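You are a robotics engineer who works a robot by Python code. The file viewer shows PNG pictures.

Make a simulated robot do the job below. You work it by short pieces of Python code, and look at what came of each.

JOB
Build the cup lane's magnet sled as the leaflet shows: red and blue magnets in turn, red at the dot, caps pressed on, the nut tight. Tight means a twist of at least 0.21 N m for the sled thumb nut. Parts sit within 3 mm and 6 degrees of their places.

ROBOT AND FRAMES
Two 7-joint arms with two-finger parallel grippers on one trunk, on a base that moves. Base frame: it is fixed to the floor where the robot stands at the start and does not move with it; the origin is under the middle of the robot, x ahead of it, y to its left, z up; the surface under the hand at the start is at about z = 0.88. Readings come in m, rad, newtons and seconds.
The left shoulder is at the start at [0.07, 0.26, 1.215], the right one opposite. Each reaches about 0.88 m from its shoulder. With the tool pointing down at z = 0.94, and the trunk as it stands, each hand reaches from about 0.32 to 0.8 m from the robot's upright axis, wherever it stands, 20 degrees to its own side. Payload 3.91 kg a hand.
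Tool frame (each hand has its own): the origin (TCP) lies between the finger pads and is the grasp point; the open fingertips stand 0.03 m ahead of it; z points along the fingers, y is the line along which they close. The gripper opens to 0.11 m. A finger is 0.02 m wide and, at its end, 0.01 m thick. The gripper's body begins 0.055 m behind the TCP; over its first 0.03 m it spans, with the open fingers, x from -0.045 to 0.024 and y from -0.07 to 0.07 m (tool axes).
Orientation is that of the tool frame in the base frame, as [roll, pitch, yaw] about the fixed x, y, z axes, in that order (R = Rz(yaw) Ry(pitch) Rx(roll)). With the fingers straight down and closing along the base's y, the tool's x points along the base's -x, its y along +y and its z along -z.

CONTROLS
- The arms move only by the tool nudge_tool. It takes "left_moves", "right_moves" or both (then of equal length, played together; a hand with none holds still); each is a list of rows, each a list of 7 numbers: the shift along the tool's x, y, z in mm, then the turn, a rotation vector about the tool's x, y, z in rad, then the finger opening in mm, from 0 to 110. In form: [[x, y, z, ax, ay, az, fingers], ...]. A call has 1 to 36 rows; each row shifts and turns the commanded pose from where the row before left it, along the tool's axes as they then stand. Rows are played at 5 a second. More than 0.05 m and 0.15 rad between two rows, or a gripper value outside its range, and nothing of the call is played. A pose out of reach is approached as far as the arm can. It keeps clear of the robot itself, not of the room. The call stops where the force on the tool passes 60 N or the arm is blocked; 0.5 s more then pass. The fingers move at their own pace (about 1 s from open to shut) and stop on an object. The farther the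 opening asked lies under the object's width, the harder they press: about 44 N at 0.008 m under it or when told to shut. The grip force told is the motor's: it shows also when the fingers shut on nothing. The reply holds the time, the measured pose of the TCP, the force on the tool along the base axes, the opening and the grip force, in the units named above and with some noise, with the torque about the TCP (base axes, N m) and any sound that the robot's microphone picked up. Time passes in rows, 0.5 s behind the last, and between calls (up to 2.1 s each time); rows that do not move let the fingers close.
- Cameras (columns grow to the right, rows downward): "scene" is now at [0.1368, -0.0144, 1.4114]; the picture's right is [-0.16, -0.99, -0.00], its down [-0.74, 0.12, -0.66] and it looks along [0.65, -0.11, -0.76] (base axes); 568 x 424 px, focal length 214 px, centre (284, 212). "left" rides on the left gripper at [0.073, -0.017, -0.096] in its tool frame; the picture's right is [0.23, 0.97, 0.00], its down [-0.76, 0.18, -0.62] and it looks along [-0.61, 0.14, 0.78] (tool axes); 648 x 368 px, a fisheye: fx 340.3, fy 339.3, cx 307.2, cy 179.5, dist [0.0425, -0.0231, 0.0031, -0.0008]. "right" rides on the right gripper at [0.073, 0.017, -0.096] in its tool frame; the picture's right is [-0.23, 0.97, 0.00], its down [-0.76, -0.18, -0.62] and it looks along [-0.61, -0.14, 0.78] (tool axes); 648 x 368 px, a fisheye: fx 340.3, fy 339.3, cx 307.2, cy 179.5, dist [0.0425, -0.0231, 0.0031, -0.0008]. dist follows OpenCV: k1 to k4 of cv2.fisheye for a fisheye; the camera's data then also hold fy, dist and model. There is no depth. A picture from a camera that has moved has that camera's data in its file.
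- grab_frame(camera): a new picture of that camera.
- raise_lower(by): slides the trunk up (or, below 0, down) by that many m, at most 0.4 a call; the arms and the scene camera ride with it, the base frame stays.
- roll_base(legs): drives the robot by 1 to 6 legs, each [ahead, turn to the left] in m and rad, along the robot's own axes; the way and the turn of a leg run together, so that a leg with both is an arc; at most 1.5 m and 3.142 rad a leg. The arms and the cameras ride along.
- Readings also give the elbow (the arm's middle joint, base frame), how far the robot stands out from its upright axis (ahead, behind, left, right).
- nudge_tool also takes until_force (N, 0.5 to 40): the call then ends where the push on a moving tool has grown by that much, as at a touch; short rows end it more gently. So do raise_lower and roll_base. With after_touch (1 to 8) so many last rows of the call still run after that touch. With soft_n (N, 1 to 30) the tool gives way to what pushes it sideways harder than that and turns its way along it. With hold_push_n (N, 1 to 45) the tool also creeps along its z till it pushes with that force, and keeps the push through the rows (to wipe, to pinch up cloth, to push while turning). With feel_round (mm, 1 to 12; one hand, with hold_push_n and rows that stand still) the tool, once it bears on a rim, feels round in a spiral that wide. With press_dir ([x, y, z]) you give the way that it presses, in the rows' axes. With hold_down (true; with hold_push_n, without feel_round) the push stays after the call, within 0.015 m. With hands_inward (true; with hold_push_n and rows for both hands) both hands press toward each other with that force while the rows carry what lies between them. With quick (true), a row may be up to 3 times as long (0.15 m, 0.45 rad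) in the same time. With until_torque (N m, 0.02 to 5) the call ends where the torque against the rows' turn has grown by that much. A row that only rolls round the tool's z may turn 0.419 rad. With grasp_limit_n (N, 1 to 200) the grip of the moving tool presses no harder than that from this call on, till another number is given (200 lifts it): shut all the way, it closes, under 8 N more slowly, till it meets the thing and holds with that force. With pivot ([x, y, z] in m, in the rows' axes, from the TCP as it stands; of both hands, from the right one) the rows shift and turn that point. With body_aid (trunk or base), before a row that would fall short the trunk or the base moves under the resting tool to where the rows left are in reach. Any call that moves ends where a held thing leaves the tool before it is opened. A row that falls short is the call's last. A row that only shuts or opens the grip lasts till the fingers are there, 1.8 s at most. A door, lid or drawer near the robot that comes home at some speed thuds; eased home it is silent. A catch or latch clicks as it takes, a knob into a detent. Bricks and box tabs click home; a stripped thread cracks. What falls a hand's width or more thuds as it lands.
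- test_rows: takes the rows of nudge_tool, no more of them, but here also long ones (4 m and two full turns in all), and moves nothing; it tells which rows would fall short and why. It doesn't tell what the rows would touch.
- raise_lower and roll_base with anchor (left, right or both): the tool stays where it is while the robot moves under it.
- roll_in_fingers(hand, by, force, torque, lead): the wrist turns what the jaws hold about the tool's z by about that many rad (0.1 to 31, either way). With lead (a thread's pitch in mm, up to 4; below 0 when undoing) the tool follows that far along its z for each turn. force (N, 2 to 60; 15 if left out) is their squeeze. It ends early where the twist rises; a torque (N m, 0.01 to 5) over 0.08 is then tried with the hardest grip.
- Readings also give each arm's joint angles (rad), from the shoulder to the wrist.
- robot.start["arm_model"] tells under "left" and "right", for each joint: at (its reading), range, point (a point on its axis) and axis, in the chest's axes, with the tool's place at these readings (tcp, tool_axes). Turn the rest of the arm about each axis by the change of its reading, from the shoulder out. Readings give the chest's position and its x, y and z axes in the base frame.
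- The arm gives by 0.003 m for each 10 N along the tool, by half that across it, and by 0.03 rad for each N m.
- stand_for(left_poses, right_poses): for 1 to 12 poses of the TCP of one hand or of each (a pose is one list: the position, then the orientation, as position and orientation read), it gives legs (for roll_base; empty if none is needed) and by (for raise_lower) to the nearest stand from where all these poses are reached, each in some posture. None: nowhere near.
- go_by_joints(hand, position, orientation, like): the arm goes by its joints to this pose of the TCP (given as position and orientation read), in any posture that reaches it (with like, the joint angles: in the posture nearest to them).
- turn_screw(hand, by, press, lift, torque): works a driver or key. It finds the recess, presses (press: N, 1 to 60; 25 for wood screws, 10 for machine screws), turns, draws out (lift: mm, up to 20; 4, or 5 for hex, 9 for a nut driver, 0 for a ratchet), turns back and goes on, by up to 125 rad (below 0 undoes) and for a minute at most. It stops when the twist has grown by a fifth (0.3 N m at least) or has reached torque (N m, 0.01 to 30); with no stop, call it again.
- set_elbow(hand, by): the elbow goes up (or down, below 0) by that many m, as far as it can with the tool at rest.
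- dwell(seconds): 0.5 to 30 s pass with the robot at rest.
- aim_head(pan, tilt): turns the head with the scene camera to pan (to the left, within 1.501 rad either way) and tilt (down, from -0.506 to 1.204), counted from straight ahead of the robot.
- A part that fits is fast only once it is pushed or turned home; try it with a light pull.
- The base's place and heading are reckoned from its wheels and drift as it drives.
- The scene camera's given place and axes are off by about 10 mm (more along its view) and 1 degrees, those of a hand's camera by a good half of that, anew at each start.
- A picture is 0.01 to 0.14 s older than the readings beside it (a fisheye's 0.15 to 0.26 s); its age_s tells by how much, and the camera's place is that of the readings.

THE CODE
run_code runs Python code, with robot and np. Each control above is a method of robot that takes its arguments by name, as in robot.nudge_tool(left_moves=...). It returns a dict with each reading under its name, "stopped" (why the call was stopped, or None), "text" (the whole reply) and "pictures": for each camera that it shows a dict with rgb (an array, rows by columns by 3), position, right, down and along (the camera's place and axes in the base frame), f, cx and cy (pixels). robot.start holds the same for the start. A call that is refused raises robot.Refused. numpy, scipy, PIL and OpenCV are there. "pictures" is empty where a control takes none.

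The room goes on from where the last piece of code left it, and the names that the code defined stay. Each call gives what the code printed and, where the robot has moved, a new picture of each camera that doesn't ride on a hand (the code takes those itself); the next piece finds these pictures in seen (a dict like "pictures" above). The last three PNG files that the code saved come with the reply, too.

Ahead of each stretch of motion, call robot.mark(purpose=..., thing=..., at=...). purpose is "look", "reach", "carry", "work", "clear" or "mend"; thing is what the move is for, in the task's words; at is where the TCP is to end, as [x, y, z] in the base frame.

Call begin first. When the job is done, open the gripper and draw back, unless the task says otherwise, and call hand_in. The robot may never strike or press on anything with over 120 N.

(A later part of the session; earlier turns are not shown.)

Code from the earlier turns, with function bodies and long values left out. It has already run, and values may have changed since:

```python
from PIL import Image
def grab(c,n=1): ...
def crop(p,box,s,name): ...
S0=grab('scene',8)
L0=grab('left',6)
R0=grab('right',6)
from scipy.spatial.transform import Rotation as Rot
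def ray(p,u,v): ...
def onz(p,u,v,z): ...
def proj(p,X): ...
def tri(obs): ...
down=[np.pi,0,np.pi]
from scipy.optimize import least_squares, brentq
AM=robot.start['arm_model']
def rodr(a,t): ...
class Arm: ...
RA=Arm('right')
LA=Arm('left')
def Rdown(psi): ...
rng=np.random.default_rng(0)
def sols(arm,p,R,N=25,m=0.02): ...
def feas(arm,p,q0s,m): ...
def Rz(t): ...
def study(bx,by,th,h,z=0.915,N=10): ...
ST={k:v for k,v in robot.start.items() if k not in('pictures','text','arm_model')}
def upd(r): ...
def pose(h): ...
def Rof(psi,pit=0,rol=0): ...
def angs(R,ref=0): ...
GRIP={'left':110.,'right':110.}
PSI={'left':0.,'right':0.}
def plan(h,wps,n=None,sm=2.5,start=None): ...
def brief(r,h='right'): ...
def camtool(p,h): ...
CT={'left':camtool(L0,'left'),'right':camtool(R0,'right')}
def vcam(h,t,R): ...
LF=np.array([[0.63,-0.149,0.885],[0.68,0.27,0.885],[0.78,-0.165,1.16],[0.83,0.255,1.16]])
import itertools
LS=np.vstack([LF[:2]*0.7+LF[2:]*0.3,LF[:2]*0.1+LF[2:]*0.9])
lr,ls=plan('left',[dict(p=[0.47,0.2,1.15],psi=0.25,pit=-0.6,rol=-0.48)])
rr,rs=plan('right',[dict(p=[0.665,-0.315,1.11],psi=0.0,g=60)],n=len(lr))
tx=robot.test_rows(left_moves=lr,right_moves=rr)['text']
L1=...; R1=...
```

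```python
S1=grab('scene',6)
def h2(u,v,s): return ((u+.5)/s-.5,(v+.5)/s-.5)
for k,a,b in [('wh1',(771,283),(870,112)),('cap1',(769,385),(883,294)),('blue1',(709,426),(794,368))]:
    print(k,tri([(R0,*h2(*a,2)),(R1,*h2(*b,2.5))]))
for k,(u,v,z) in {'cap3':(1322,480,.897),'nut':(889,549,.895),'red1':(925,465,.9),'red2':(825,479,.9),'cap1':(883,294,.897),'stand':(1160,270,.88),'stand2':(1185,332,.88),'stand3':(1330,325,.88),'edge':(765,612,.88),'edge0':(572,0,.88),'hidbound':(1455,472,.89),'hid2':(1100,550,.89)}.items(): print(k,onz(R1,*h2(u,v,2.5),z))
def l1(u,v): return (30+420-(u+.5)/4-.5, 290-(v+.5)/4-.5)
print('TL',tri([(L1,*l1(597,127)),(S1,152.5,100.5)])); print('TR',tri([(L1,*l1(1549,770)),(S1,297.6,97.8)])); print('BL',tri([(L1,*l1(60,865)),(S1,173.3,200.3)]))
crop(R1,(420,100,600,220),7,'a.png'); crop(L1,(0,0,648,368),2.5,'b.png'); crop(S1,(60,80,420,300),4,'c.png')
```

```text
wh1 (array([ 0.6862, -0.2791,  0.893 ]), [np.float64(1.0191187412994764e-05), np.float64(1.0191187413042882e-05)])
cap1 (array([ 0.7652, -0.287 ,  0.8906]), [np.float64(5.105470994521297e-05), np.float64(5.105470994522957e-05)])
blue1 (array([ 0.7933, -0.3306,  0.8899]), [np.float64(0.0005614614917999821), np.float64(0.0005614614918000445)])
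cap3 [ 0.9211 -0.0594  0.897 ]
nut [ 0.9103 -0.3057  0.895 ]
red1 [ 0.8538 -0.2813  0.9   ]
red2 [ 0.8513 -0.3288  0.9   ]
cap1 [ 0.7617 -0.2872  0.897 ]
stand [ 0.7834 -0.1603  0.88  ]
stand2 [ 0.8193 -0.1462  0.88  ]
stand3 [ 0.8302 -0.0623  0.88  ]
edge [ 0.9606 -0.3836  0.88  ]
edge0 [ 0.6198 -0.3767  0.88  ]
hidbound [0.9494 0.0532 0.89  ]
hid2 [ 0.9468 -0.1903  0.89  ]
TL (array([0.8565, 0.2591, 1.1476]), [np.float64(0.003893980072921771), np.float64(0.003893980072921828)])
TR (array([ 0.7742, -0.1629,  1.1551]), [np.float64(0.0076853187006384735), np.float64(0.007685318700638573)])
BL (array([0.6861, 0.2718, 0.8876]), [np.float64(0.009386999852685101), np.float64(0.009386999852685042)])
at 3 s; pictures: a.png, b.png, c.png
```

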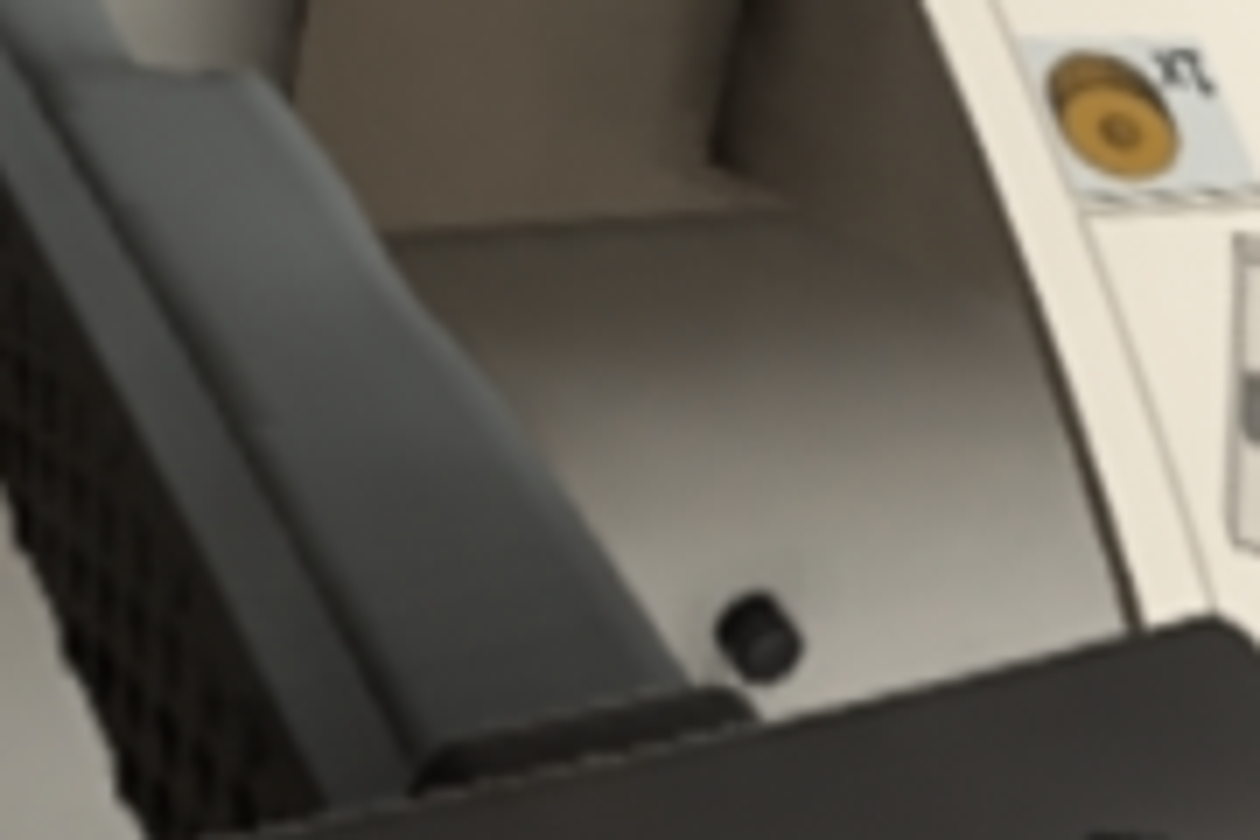

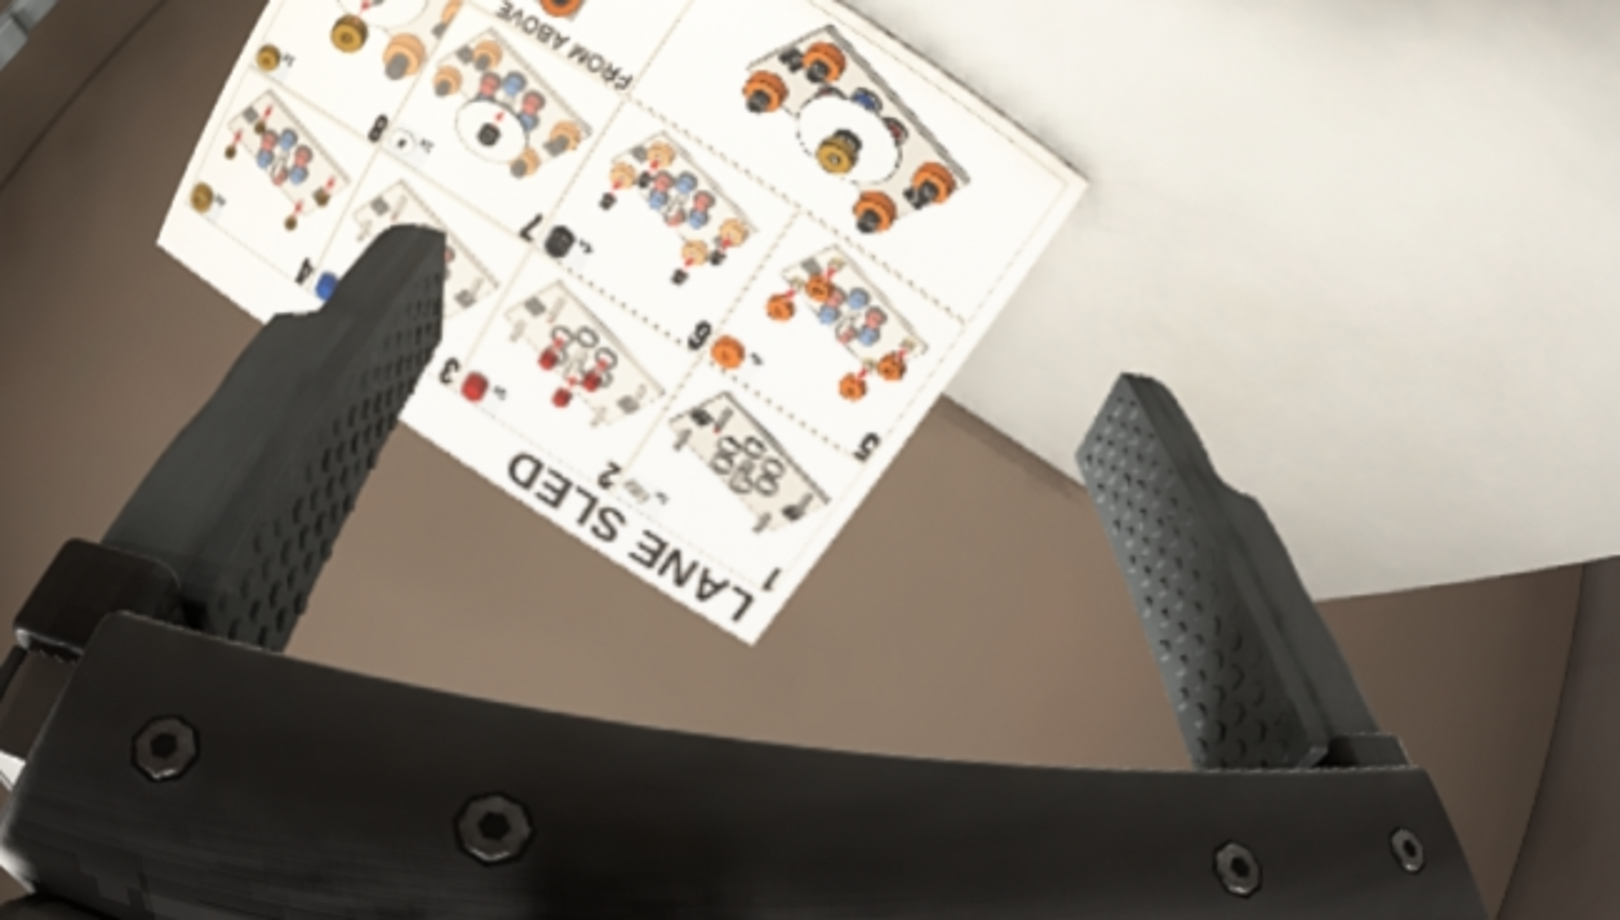

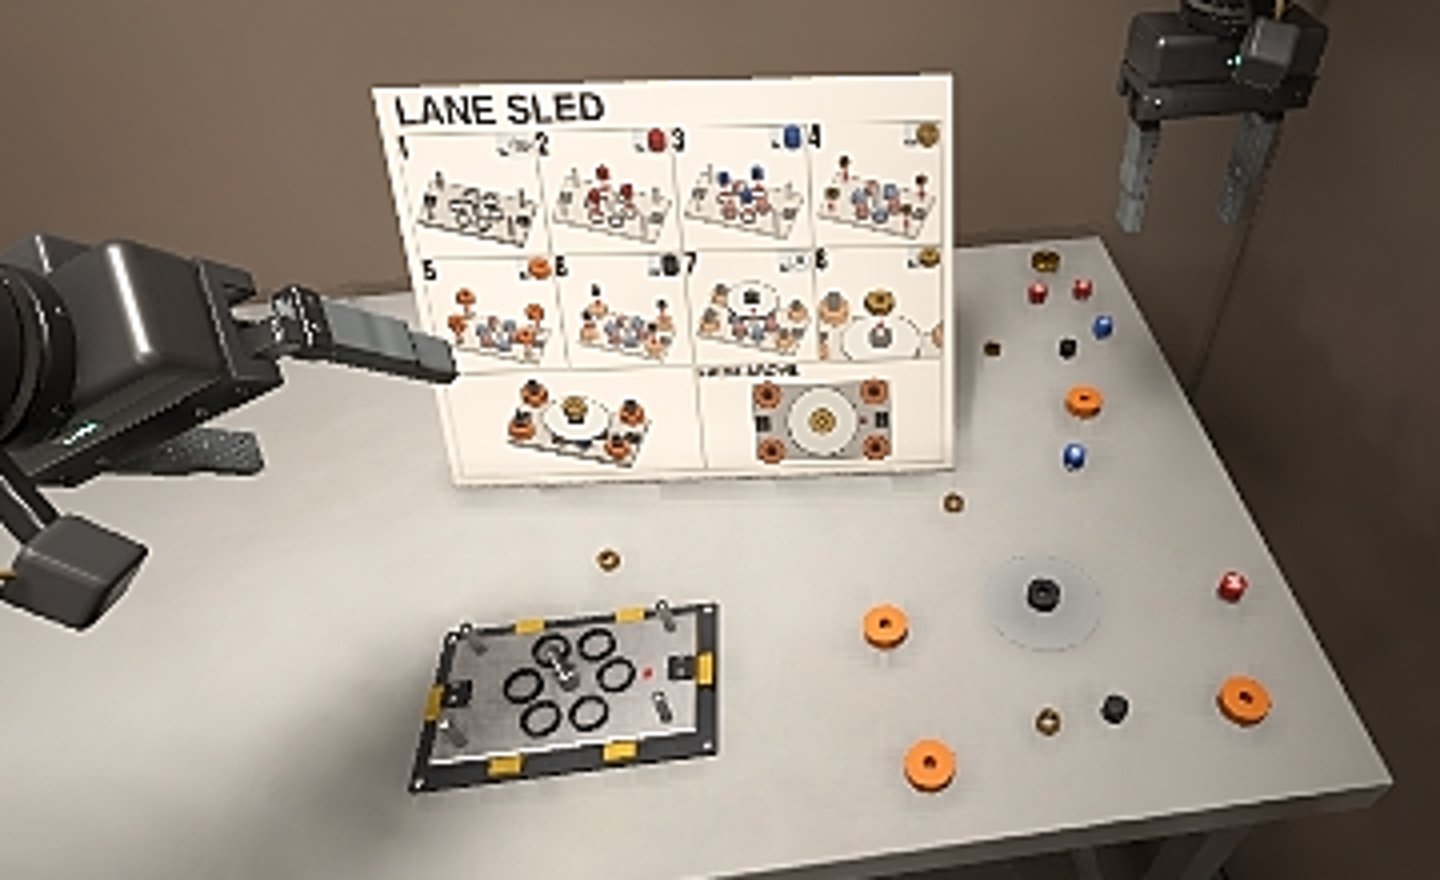

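```python
for P_ in [[0.92,-0.06,0.915],[0.92,0.05,0.915],[0.92,0.2,0.915],[0.96,0.1,0.915],[0.96,0.1,1.25]]:
    for h in ['right','left']:
        r=robot.stand_for(**{h+'_poses':[P_+down]}); print(P_,h,r.get('legs'),r.get('by'))
r=robot.stand_for(right_poses=[[0.92,-0.06,0.915]+down,[0.91,-0.31,0.915]+down,[0.46,0.155,0.93]+down,[0.50,0.22,0.93]+down,[0.41,0.09,0.93]+down]); print(r['text'])
print(tri([(S1,1243/4+60,240/4+80),(R1,*h2(615,250,2.5))]))
print(onz(R1,*h2(605,270,2.5),0),onz(R1,*h2(635,205,2.5),0))
```

```text
[0.92, -0.06, 0.915] right [[0.225, 0.0], [0.0, 0.524]] 0.0
[0.92, -0.06, 0.915] left [[0.15, 0.0], [0.0, -1.047]] 0.0
[0.92, 0.05, 0.915] right [[0.0, 0.321], [0.2372, 0.0], [0.0, 0.202]] 0.0
[0.92, 0.05, 0.915] left [[0.225, 0.0], [0.0, -0.524]] 0.0
[0.92, 0.2, 0.915] right [[0.0, 0.785], [0.3182, 0.0], [0.0, -0.262]] 0.0
[0.92, 0.2, 0.915] left [[0.225, 0.0], [0.0, -0.524]] 0.0
[0.96, 0.1, 0.915] right [[0.0, 0.785], [0.3182, 0.0], [0.0, -0.262]] -0.1
[0.96, 0.1, 0.915] left [[0.225, 0.0], [0.0, -0.524]] 0.0
[0.96, 0.1, 1.25] right [[0.0, 0.785], [0.3182, 0.0], [0.0, -0.262]] 0.2
[0.96, 0.1, 1.25] left [[0.225, 0.0], [0.0, -0.524]] 0.2
legs: [[0.225, 0.0], [0.0, 0.524]]
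by: 0.1
(array([ 0.6339, -0.3348,  1.0948]), [np.float64(0.006157844055543947), np.float64(0.006157844055543994)])
[ 1.1102 -0.6779  0.    ] [ 1.0166 -0.5979  0.    ]
at 3 s; pictures: scene
```

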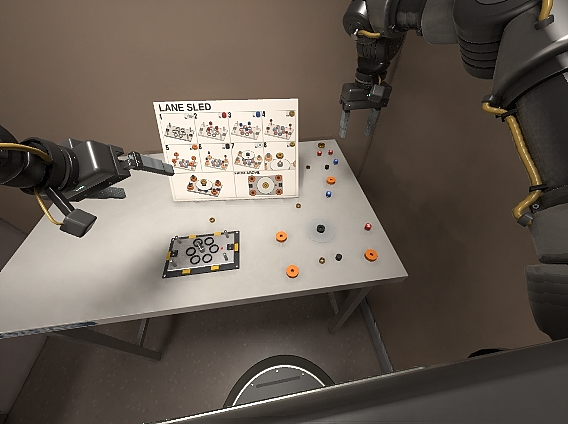

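```python
def endstand(legs,s=(0,0,0)):
    x,y,t=s
    for a,b in legs:
        if abs(b)<1e-9: x+=a*np.cos(t);y+=a*np.sin(t)
        else: x+=a/b*(np.sin(t+b)-np.sin(t));y-=a/b*(np.cos(t+b)-np.cos(t));t+=b
    return np.round([x,y,t],3)
for P_ in [[0.86,-0.26,1.0],[1.0,0.0,1.0],[1.05,0.0,1.0],[1.1,0,1.0],[1.15,0,1.0],[1.25,0,1.0],[0.7,-0.3,0.92],[0.76,-0.3,0.92]]:
    r=robot.stand_for(right_poses=[P_+down]); print(P_,r.get('legs'),r.get('by'),endstand(r['legs']) if r.get('legs') is not None else r['text'])
```

```text
[0.86, -0.26, 1.0] [[0.225, 0.0], [0.0, 0.262]] 0.0 [0.225 0.    0.262]
[1.0, 0.0, 1.0] [[0.225, 0.0], [0.0, 1.047]] 0.0 [0.225 0.    1.047]
[1.05, 0.0, 1.0] [[0.0, 0.321], [0.2372, 0.0], [0.0, 0.726]] 0.0 [0.225 0.075 1.047]
[1.1, 0, 1.0] [[0.0, 0.321], [0.2372, 0.0], [0.0, 0.726]] 0.0 [0.225 0.075 1.047]
[1.15, 0, 1.0] None None legs: None
by: None
[1.25, 0, 1.0] None None legs: None
by: None
[0.7, -0.3, 0.92] [[0.15, 0.0]] 0.0 [0.15 0.   0.  ]
[0.76, -0.3, 0.92] [[0.15, 0.0]] 0.0 [0.15 0.   0.  ]
at 3 s; pictures: scene
```

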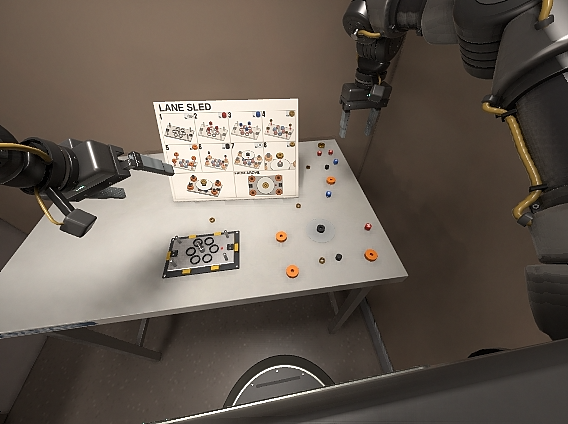

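```python
def simq(arm,q0,Sx,B,th):
    Q=Rz(th);q=np.array(q0);out=[]
    prev=None
    for s in Sx:
        sub=[s] if prev is None else [prev+(s-prev)*f for f in (0.25,0.5,0.75,1)]
        for u in sub: q,e,P=arm.ik(Q.T@(u[:3]-B),Q.T@Rof(*u[3:6]),q,n=30,m=0.006)
        prev=s; out.append((q,e,P@Q.T+B))
    return out
B0=np.array([0,0,1.2156])
o=simq(RA,robot.start['right_joint angles'],rs,B0,0); print(o[-1][0],o[-1][2][3],ST['right_joint angles'],ST['right_elbow'])
o=simq(LA,robot.start['left_joint angles'],ls,B0,0); print(o[-1][0],o[-1][2][3],ST['left_joint angles'],ST['left_elbow'])
print(RA.fk(np.array(ST['right_joint angles']))[0]+ST['chest position'],ST['right_position'])
def swivels(p,B,th,psi=None,N=14,m=0.02):
    Q=Rz(th);old=RA.rng.copy(); RA.rng[6]=[-20,20];out=[]
    for i in range(N):
        q0=np.array([1.6,0.4,-1.9,1.6,-1.0,0.2,2.5])+rng.normal(size=7)*np.array([.6,.5,.8,.4,.4,.4,.1])
        q,e,P=RA.ik(Q.T@(np.array(p)-B),Rdown((psi or 0)-th),q0,n=40,m=m)
        if e<2e-4: out.append((q,P@Q.T+B))
    RA.rng[:]=old
    return sorted(out,key=lambda a:-a[0][2])
for h in [0,0.1,0.2]:
  for z in [0.915,1.0]:
    out=swivels([0.477,-0.328,z],B0+[0,0,h],0)
    print(h,z,out[0][0].round(2),out[0][1][3].round(3),out[-1][0].round(2),out[-1][1][3].round(3))
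```

```text
[ 2.0239  0.2335 -2.3472  0.808  -1.4192  0.7661  2.0275] [ 0.4148 -0.326   1.3597] [2.054, 0.232, -2.428, 0.876, -1.319, 0.826, 2.112] [0.4101, -0.3293, 1.3694]
[ 1.9645  0.8277 -1.4102  2.4961 -1.3609 -0.1837 -2.8904] [0.3252 0.5182 1.3272] [2.15, 0.831, -1.674, 2.489, -1.183, -0.204, -2.902] [0.3073, 0.5219, 1.3637]
[ 0.665  -0.3143  1.1077] [0.6649, -0.3145, 1.1088]
0 0.915 [ 1.57  0.83 -1.71  1.93 -1.45 -0.04  2.66] [ 0.347 -0.52   1.213] [ 2.02  0.65 -2.48  1.97 -0.87  0.1   2.77] [ 0.363 -0.473  1.328]
0 1.0 [ 1.88  0.82 -1.85  1.99 -1.44  0.17  2.72] [ 0.338 -0.518  1.292] [ 2.26  0.62 -2.55  2.03 -0.88  0.28  2.8 ] [ 0.331 -0.466  1.399]
0.1 0.915 [ 1.22  0.8  -1.5   1.75 -1.43 -0.27  2.49] [ 0.338 -0.511  1.219] [ 1.79  0.59 -2.54  1.84 -0.7  -0.02  2.72] [ 0.393 -0.455  1.36 ]
0.1 1.0 [ 1.52  0.83 -1.68  1.91 -1.45 -0.08  2.64] [ 0.347 -0.519  1.299] [ 1.98  0.64 -2.5   1.96 -0.84  0.08  2.76] [ 0.368 -0.471  1.42 ]
0.2 0.915 [ 0.8   0.69 -1.08  1.46 -1.44 -0.55  2.16] [ 0.302 -0.481  1.212] [ 1.49  0.57 -2.43  1.61 -0.67 -0.09  2.59] [ 0.396 -0.448  1.366]
0.2 1.0 [ 1.16  0.79 -1.46  1.72 -1.43 -0.31  2.46] [ 0.335 -0.508  1.305] [ 1.74  0.58 -2.53  1.81 -0.7  -0.04  2.7 ] [ 0.395 -0.454  1.447]
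at 3 s; pictures: none, as the robot has not moved
```

```python
from PIL import ImageDraw
def zoom(p,box,s,marks=(),gain=1.0,grid=10,gam=1.0,lines=()):
    a=255*(np.clip(p['rgb'].astype(float)*gain/255,0,1))**gam
    box=[int(round(b)) for b in box]
    im=Image.fromarray(a.astype(np.uint8)).crop(box); im=im.resize((im.width*s,im.height*s),Image.BICUBIC); d=ImageDraw.Draw(im)
    f=lambda u,v:((u-box[0]+.5)*s-.5,(v-box[1]+.5)*s-.5)
    if grid:
        for u in range(-(-box[0]//grid)*grid,box[2],grid): x,_=f(u,0); d.line([x,0,x,6],fill=(255,255,0)); d.text((x+2,6),str(u),fill=(255,0,255))
        for v in range(-(-box[1]//grid)*grid,box[3],grid): _,y=f(0,v); d.line([0,y,6,y],fill=(255,255,0)); d.text((8,y-4),str(v),fill=(255,0,255))
    for u,v in marks:
        x,y=f(u,v); d.line([x-5,y,x+5,y],fill=(0,255,0)); d.line([x,y-5,x,y+5],fill=(0,255,0))
    for L in lines:
        for u,v in L:
            x,y=f(u,v); d.ellipse([x-1,y-1,x+1,y+1],fill=(0,255,0))
    return im
def sheet(ims,name,cols=2):
    W=max(i.width for i in ims);H=max(i.height for i in ims);rows=-(-len(ims)//cols)
    o=Image.new('RGB',(W*cols,H*rows))
    for k,i in enumerate(ims): o.paste(i,((k%cols)*W,(k//cols)*H))
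    o.save(name)
tc=vcam('right',np.zeros(3),np.eye(3))
def tips(w): return [[x,s*w/2,0.03] for s in(-1,1) for x in (0.01,-0.01)]
m0=proj(tc,tips(0.1099));m1=proj(tc,tips(0.064));print(m0,m1,CT['right'])
sheet([zoom(R0,(150,110,230,190),9,m0,gam=0.6),zoom(R0,(430,55,510,135),9,m0,gam=0.6),zoom(R1,(195,100,275,180),9,m1,gam=0.6),zoom(R1,(375,65,455,145),9,m1,gam=0.6)],'a.png')
```

```text
[[179.0192 141.6313]
 [196.5878 175.9583]
 [430.3065  89.6589]
 [431.7944 130.9463]] [[225.4932 130.304 ]
 [240.906  166.9013]
 [375.7153  99.0254]
 [381.0767 140.0141]] (array([ 0.072 ,  0.0178, -0.0941]), array([[-0.2255, -0.7625, -0.6063],
       [ 0.9741, -0.178 , -0.1386],
       [-0.0023, -0.622 ,  0.783 ]]))
at 3 s; pictures: a.png
```

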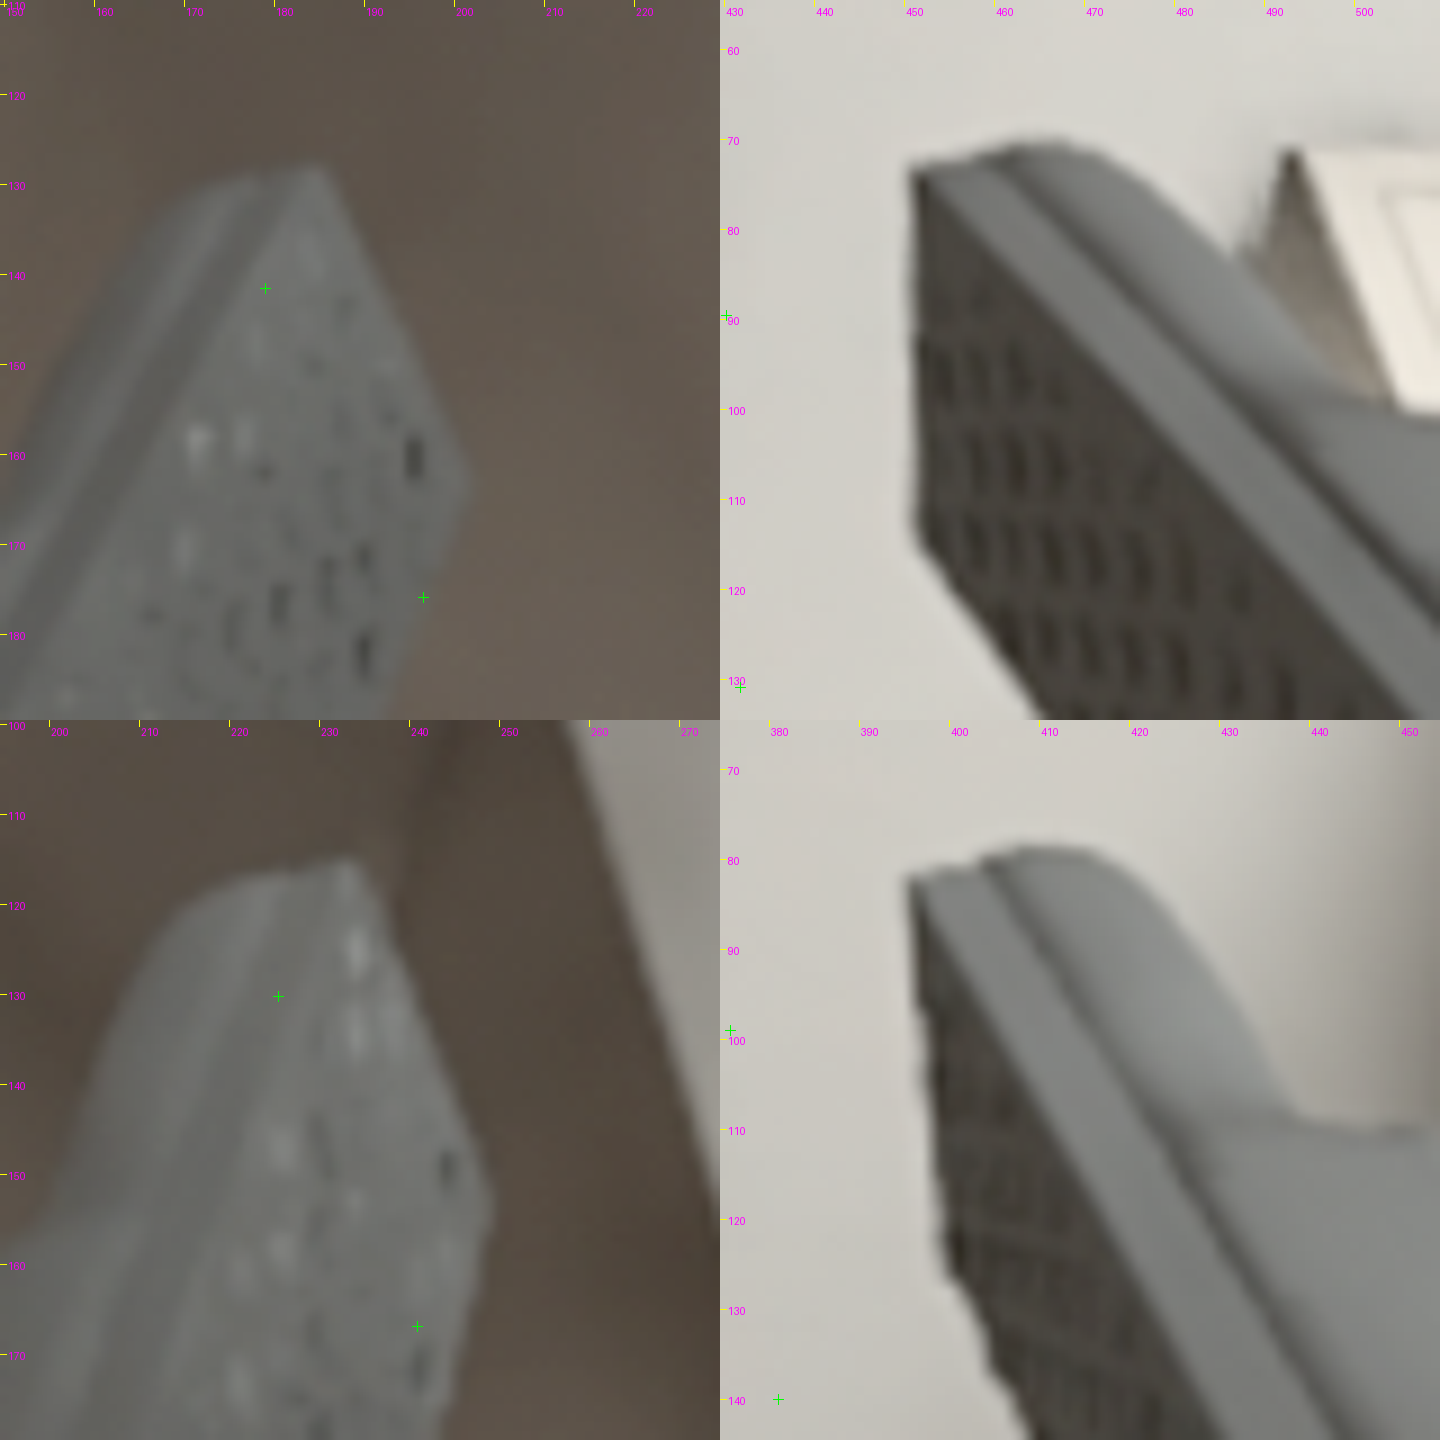

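```python
for i in range(4):
    r=robot.grab_frame(camera='right'); p=r['pictures']['right']; print(p['position'],p['along'],p['right'],p['age_s'],r['text'][:100])
print(R1['position'],R1['along'],CT['left'][0])
R1b=grab('right',6)
sheet([zoom(R1,(195,100,275,180),9,m1,gam=0.6),zoom(R1,(375,65,455,145),9,m1,gam=0.6),zoom(R1b,(195,100,275,180),9,m1,gam=0.6),zoom(R1b,(375,65,455,145),9,m1,gam=0.6)],'a.png')
print(repr(p['position'].tolist()))
```

```text
[ 0.5924 -0.2971  1.2051] [ 0.6052 -0.1375 -0.7841] [0.2264 0.974  0.0041] 0.185 taken
[ 0.5924 -0.2971  1.2051] [ 0.6052 -0.1375 -0.7841] [0.2264 0.974  0.0041] 0.185 taken
[ 0.5924 -0.2971  1.2051] [ 0.6052 -0.1375 -0.7841] [0.2264 0.974  0.0041] 0.185 taken
[ 0.5924 -0.2971  1.2051] [ 0.6052 -0.1375 -0.7841] [0.2264 0.974  0.0041] 0.185 taken
[ 0.5924 -0.2971  1.2051] [ 0.6052 -0.1375 -0.7841] [ 0.0722 -0.016  -0.0958]
[0.5924, -0.2971, 1.2051]
at 3 s; pictures: a.png
```

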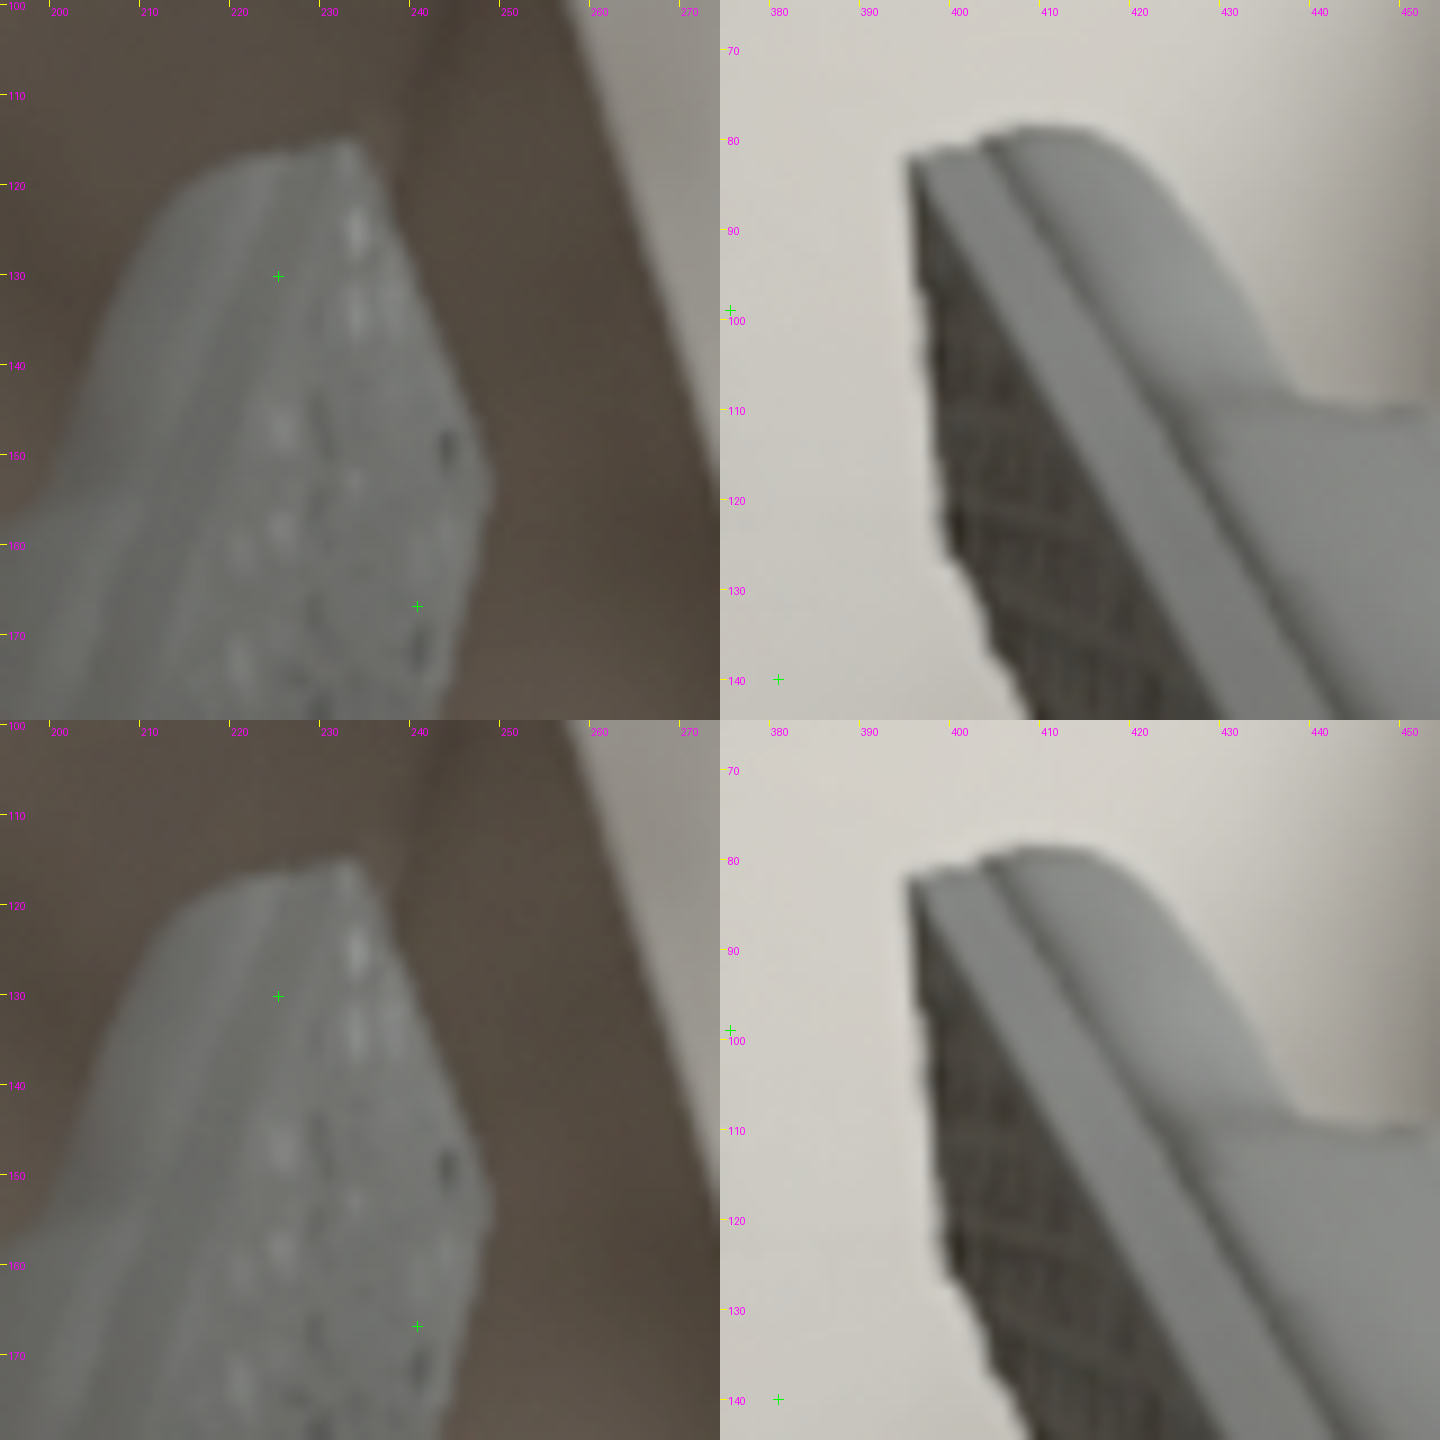

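```python
def camM(p): return Rot.from_matrix(np.stack([p['right'],p['down'],p['along']],1)).as_matrix()
MOUNTLOG=[]
def logmount(p):
    t,R=pose('right'); MOUNTLOG.append(np.r_[R.T@(p['position']-t),Rot.from_matrix(R.T@camM(p)).as_rotvec()]); return MOUNTLOG[-1]
print(logmount(R1)); MOUNTLOG.append(np.r_[CT['right'][0],Rot.from_matrix(CT['right'][1]).as_rotvec()]); print(MOUNTLOG[-1])
# from the arm model at the start
m=AM['right']; Rm=np.array(m['tool_axes']).T; print(Rm.T@(R0['position']-np.array(m['tcp'])-robot.start['chest position']), Rm.T@camM(R0))
m=AM['left']; Rm=np.array(m['tool_axes']).T; print(Rm.T@(L0['position']-np.array(m['tcp'])-robot.start['chest position']), Rm.T@camM(L0))
cN=np.array([0.0725,0.017,-0.0955]); al=-cN/np.linalg.norm(cN); print(al)
```

```text
[ 0.073   0.018  -0.0959 -0.4806 -0.6048  1.724 ]
[ 0.072   0.0178 -0.0941 -0.4796 -0.5993  1.7231]
[ 0.0721  0.0173 -0.0936] [[-0.2262 -0.7618 -0.607 ]
 [ 0.9741 -0.1774 -0.1402]
 [-0.0009 -0.623   0.7822]]
[ 0.0713 -0.0159 -0.0942] [[ 0.2263 -0.7616 -0.6072]
 [ 0.974   0.1769  0.1412]
 [-0.0001 -0.6234  0.7819]]
[-0.5987 -0.1404  0.7886]
at 3 s; pictures: none, as the robot has not moved
```

```python
MN=Rot.from_matrix(np.array([[-0.2262,-0.7617,-0.6071],[0.9741,-0.1772,-0.1407],[0,-0.6232,0.782]])).as_matrix(); cN=np.array([0.0728,0.017,-0.0957])
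def toolof(p):
    R=camM(p)@MN.T; return p['position']-R@cN,R
CAL=np.zeros(6)
def truecam(p,cal=None,tool=None):
    cal=CAL if cal is None else cal
    t,R=tool if tool is not None else toolof(p); q=dict(p); q['position']=t+R@(cN+cal[:3]); M=R@Rot.from_rotvec(cal[3:6]).as_matrix()@MN; q['right'],q['down'],q['along']=M.T; return q
def incam(p,cal=None): return truecam(p,cal,(np.zeros(3),np.eye(3)))
FO=[(0.1099,0.0002,[(185.5,127.3),(202.4,163.3),(450.3,72.3),(451,114.5)]),(0.064,0.002,[(234.3,114.5),(249.6,152.5),(395,81.7),(399.5,125)])]
def fres(cal,fp):
    a,zt,dl=fp[:3]; c=incam(R0,cal); r=[(a-0.01)/0.001,(zt-0.03)/0.0005,dl/0.001]
    for i,(w,sw,uv) in enumerate(FO):
        ww=w+fp[3+i]+dl; r.append(fp[3+i]/sw)
        r+=list(((proj(c,[[x,s*ww/2,zt] for s in(-1,1) for x in (a,-a)])-np.array(uv))/0.6).ravel())
    return r
def f(x): return np.r_[x[:3]/0.005,x[3:6]/0.009,fres(x[:6],x[6:])]
s=least_squares(f,np.r_[np.zeros(6),0.01,0.03,0,0,0],x_scale=0.001); print(s.x,s.fun.round(1)); print(np.sqrt(np.diag(np.linalg.inv(s.jac.T@s.jac))))
CAL=s.x[:6].copy()
for k,a,b in [('wh1',(771,283),(870,112)),('cap1',(769,385),(883,294)),('blue1',(817-108,426),(794,368))]:
    print(k,tri([(truecam(R0),*h2(*a,2)),(truecam(R1),*h2(*b,2.5))]))
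sheet([zoom(R0,(330,60,450,230),6),zoom(R1,(290,15,410,240),6)],'a.png')
```

```text
[-0.0082 -0.0063  0.0044  0.0008 -0.0012  0.0017  0.0097  0.03    0.0005  0.      0.0004] [-1.6 -1.3  0.9  0.1 -0.1  0.2 -0.3 -0.1  0.5  0.1 -0.4 -0.3  0.6 -0.4  0.2  0.4  0.1  1.   0.2  0.2  0.4 -0.1  0.9 -0.2 -0.4 -0.4 -1.6]
[0.0012 0.001  0.0013 0.0061 0.0083 0.0035 0.0001 0.0005 0.0009 0.0002 0.0005]
wh1 (array([ 0.6947, -0.2859,  0.889 ]), [np.float64(0.00010879352679267274), np.float64(0.0001087935267926939)])
cap1 (array([ 0.7736, -0.2939,  0.8868]), [np.float64(7.448237137674982e-05), np.float64(7.448237137664729e-05)])
blue1 (array([ 0.8017, -0.3376,  0.8861]), [np.float64(0.0004235527285484768), np.float64(0.00042355272854842255)])
at 3 s; pictures: a.png
```

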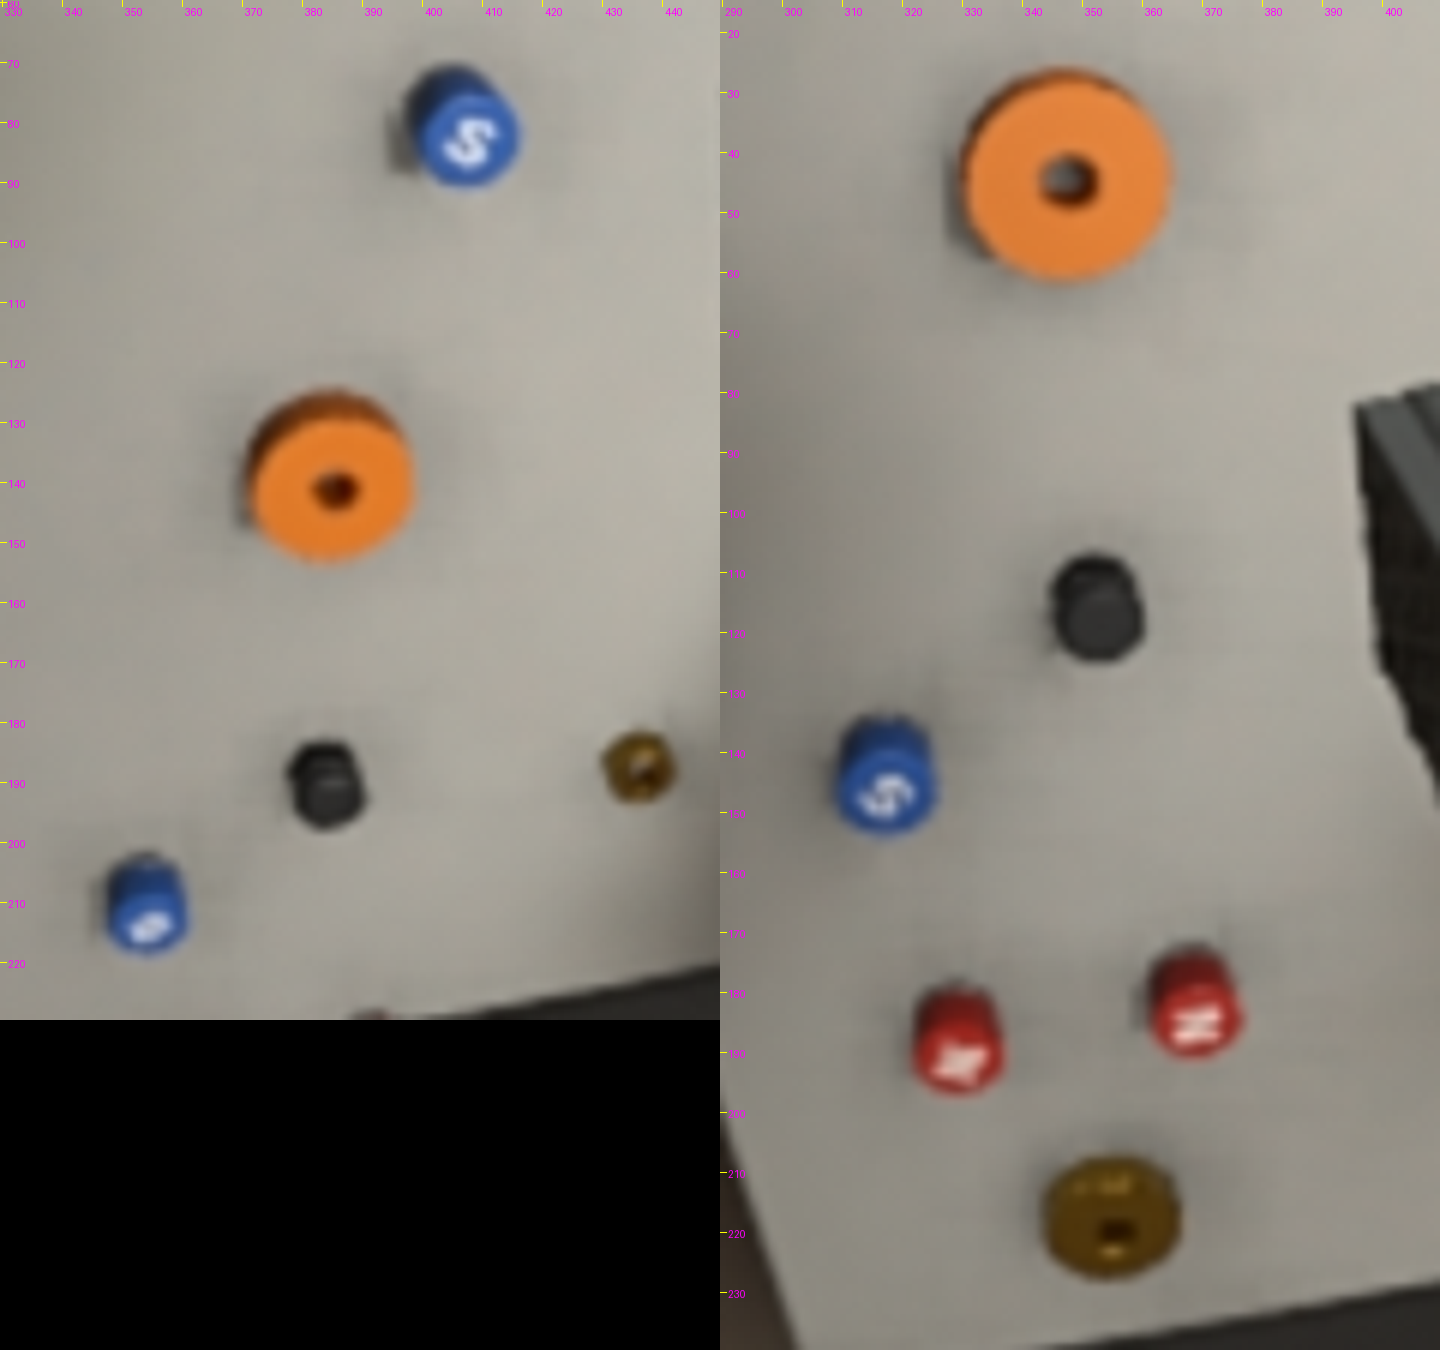

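```python
def gripsteps(rows,g0,g1,at=0):
    for i,r_ in enumerate(rows): r_[6]=float(g1 if i>=at else g0)
    return rows
def go(wps,g=None,gat=0,h='right',test=True,sm=2.5,n=None,start=None,**kw):
    rows,Sx=plan(h,wps,sm=sm,n=n,start=start)
    g=GRIP[h] if g is None else g
    gripsteps(rows,GRIP[h],g,gat if gat>=0 else len(rows)+gat)
    if test:
        tx=robot.test_rows(**{h+'_moves':rows})['text']
        if 'short' in tx: raise RuntimeError(tx)
    r=upd(robot.nudge_tool(**{h+'_moves':rows},**kw)); GRIP[h]=g; PSI[h]=Sx[-1][3]
    brief(r,h); return r
VIEWS=[]
def look(n=2):
    p=grab('right',n); p['stand']=tuple(ST['robot x, y, heading']); p['w']=ST['right_grip_width']; p['rp']=pose('right'); logmount(p); VIEWS.append(p); return p
robot.mark(purpose='reach',thing='red magnet',at=[0.475,-0.328,0.975])
r=upd(robot.raise_lower(by=0.2,anchor='right')); brief(r); print(ST['chest position'],ST['trunk travel left (down, up)'])
rows,Sx=plan('right',[dict(p=[0.475,-0.328,0.975],psi=0.25)])
o=simq(RA,ST['right_joint angles'],Sx,np.array(ST['chest position']),0); print([x[2][3].round(3).tolist() for x in o])
```

```text
[6.1] right p [ 0.6645 -0.3138  1.1095] ang [0.0016 0.005  0.0046] F [0.5, -0.3, 0.9] T [-0.02, -0.02, -0.02] w 0.0599 gf 0.1 elb [0.4354, -0.3574, 1.4514] q [1.73, 0.323, -2.313, 0.969, -1.052, 0.506, 2.293] stopped None
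[0.0007, 0.0004, 1.4148] [-0.925, 0.015]
[[0.433, -0.365, 1.453], [0.428, -0.383, 1.452], [0.419, -0.406, 1.448], [0.41, -0.427, 1.441], [0.402, -0.444, 1.431], [0.395, -0.457, 1.42], [0.388, -0.468, 1.409], [0.384, -0.473, 1.402], [0.383, -0.475, 1.399]]
at 6 s; pictures: scene
```

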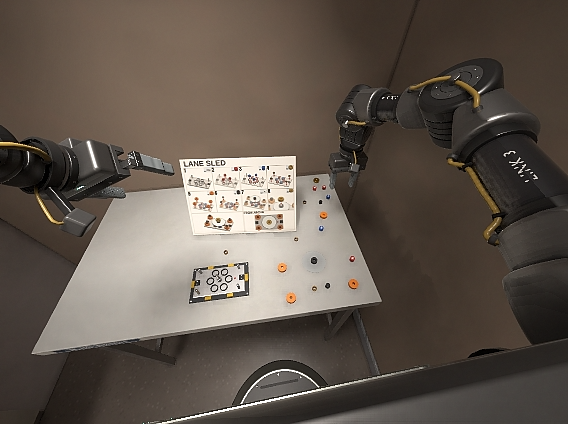

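```python
R2=look(); S2=grab('scene',4)
sheet([zoom(R0,(220,80,300,260),5,gam=0.5),zoom(R1,(190,60,270,240),5,gam=0.5),zoom(S2,(360,0,440,180),5,gam=0.6)],'a.png',3)
```

```text
at 6 s; pictures: a.png
```

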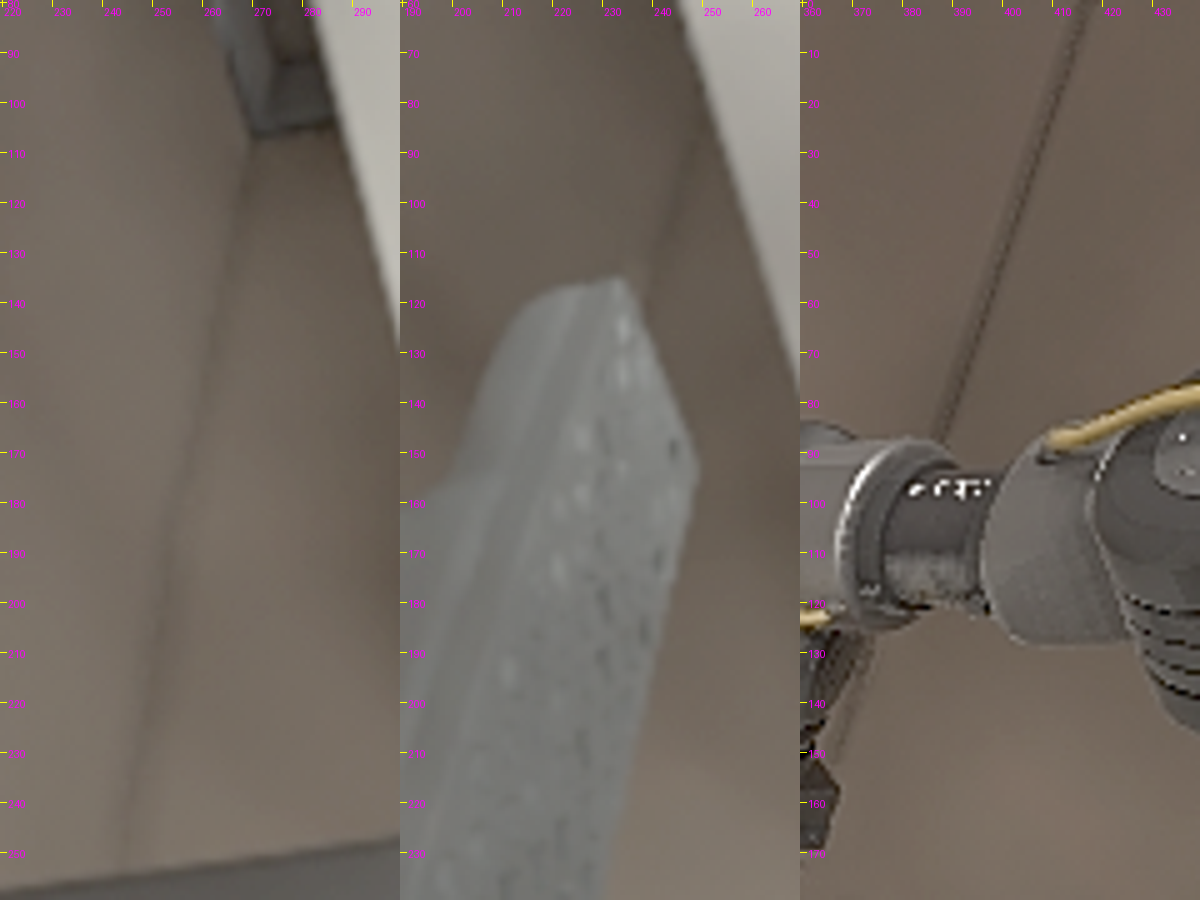

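```python
def az(p,u,v):
    o,d=ray(p,u,v); return o[:2],d[:2]/np.linalg.norm(d[:2])
obs=[az(truecam(R0),270,107),az(truecam(R0),254,170),az(truecam(R1),248.5,88),az(truecam(R1),241,110),az(S2,416,2),az(S2,388,86)]
for o,d in obs: print(o,d[1]/d[0], 'y at x=1.0,1.05:',o[1]+d[1]/d[0]*(1.0-o[0]),o[1]+d[1]/d[0]*(1.05-o[0]))
for z in [0.06,0.08,0.1]: print(z,onz(truecam(R0),270,107,z),onz(truecam(R0),240,1,z),onz(S0,1088/3,895/3,z),onz(S0,1178/3,1110/3,z))
```

```text
[ 0.4769 -0.3264] -0.5068661512818511 y at x=1.0,1.05: -0.5915515361686758 -0.6168948437327685
[ 0.4769 -0.3264] -0.5272569714657885 y at x=1.0,1.05: -0.6022181533214213 -0.6285810018947107
[ 0.6006 -0.3034] -0.741428882005743 y at x=1.0,1.05: -0.5995337394532543 -0.6366051835535413
[ 0.6006 -0.3034] -0.7367949987831789 y at x=1.0,1.05: -0.5976828701344841 -0.6345226200736431
[ 0.1369 -0.0142] -0.6550616701358765 y at x=1.0,1.05: -0.579583727494275 -0.6123368110010688
[ 0.1369 -0.0142] -0.6551996260824411 y at x=1.0,1.05: -0.5797027972717549 -0.6124627785758769
0.06 [ 1.0012 -0.5921  0.06  ] [ 0.5933 -0.579   0.06  ] [ 0.5157 -0.5711  0.06  ] [ 0.1513 -0.5783  0.06  ]
0.08 [ 0.9921 -0.5875  0.08  ] [ 0.5913 -0.5746  0.08  ] [ 0.5101 -0.5629  0.08  ] [ 0.1511 -0.57    0.08  ]
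0.1 [ 0.983  -0.5829  0.1   ] [ 0.5893 -0.5702  0.1   ] [ 0.5044 -0.5547  0.1   ] [ 0.1509 -0.5617  0.1   ]
at 6 s; pictures: none, as the robot has not moved
```

```python
r=go([dict(p=[0.475,-0.328,0.975],psi=0.25)],g=40)
print(ST['stands out'])
V=look(); print(toolof(V)[0],angs(toolof(V)[1]),MOUNTLOG[-1])
crop(V,(0,0,648,368),2.5,'a.png')
```

```text
[8.4] right p [ 0.4757 -0.3296  0.9721] ang [ 0.2506 -0.005  -0.0086] F [-0.7, -0.5, -0.4] T [0.01, -0.02, 0.0] w 0.04 gf 0.1 elb [0.3723, -0.4893, 1.3752] q [1.503, 0.712, -2.15, 1.738, -0.96, -0.157, 2.316] stopped None
[0.544, 0.284, 0.587, 0.57]
[ 0.4749 -0.3285  0.9699] (np.float64(0.24966487734596488), np.float64(-0.00445199478765157), np.float64(-0.00578809767192448)) [ 0.0733  0.0181 -0.0936 -0.48   -0.5999  1.7246]
at 8 s; pictures: scene, a.png
```

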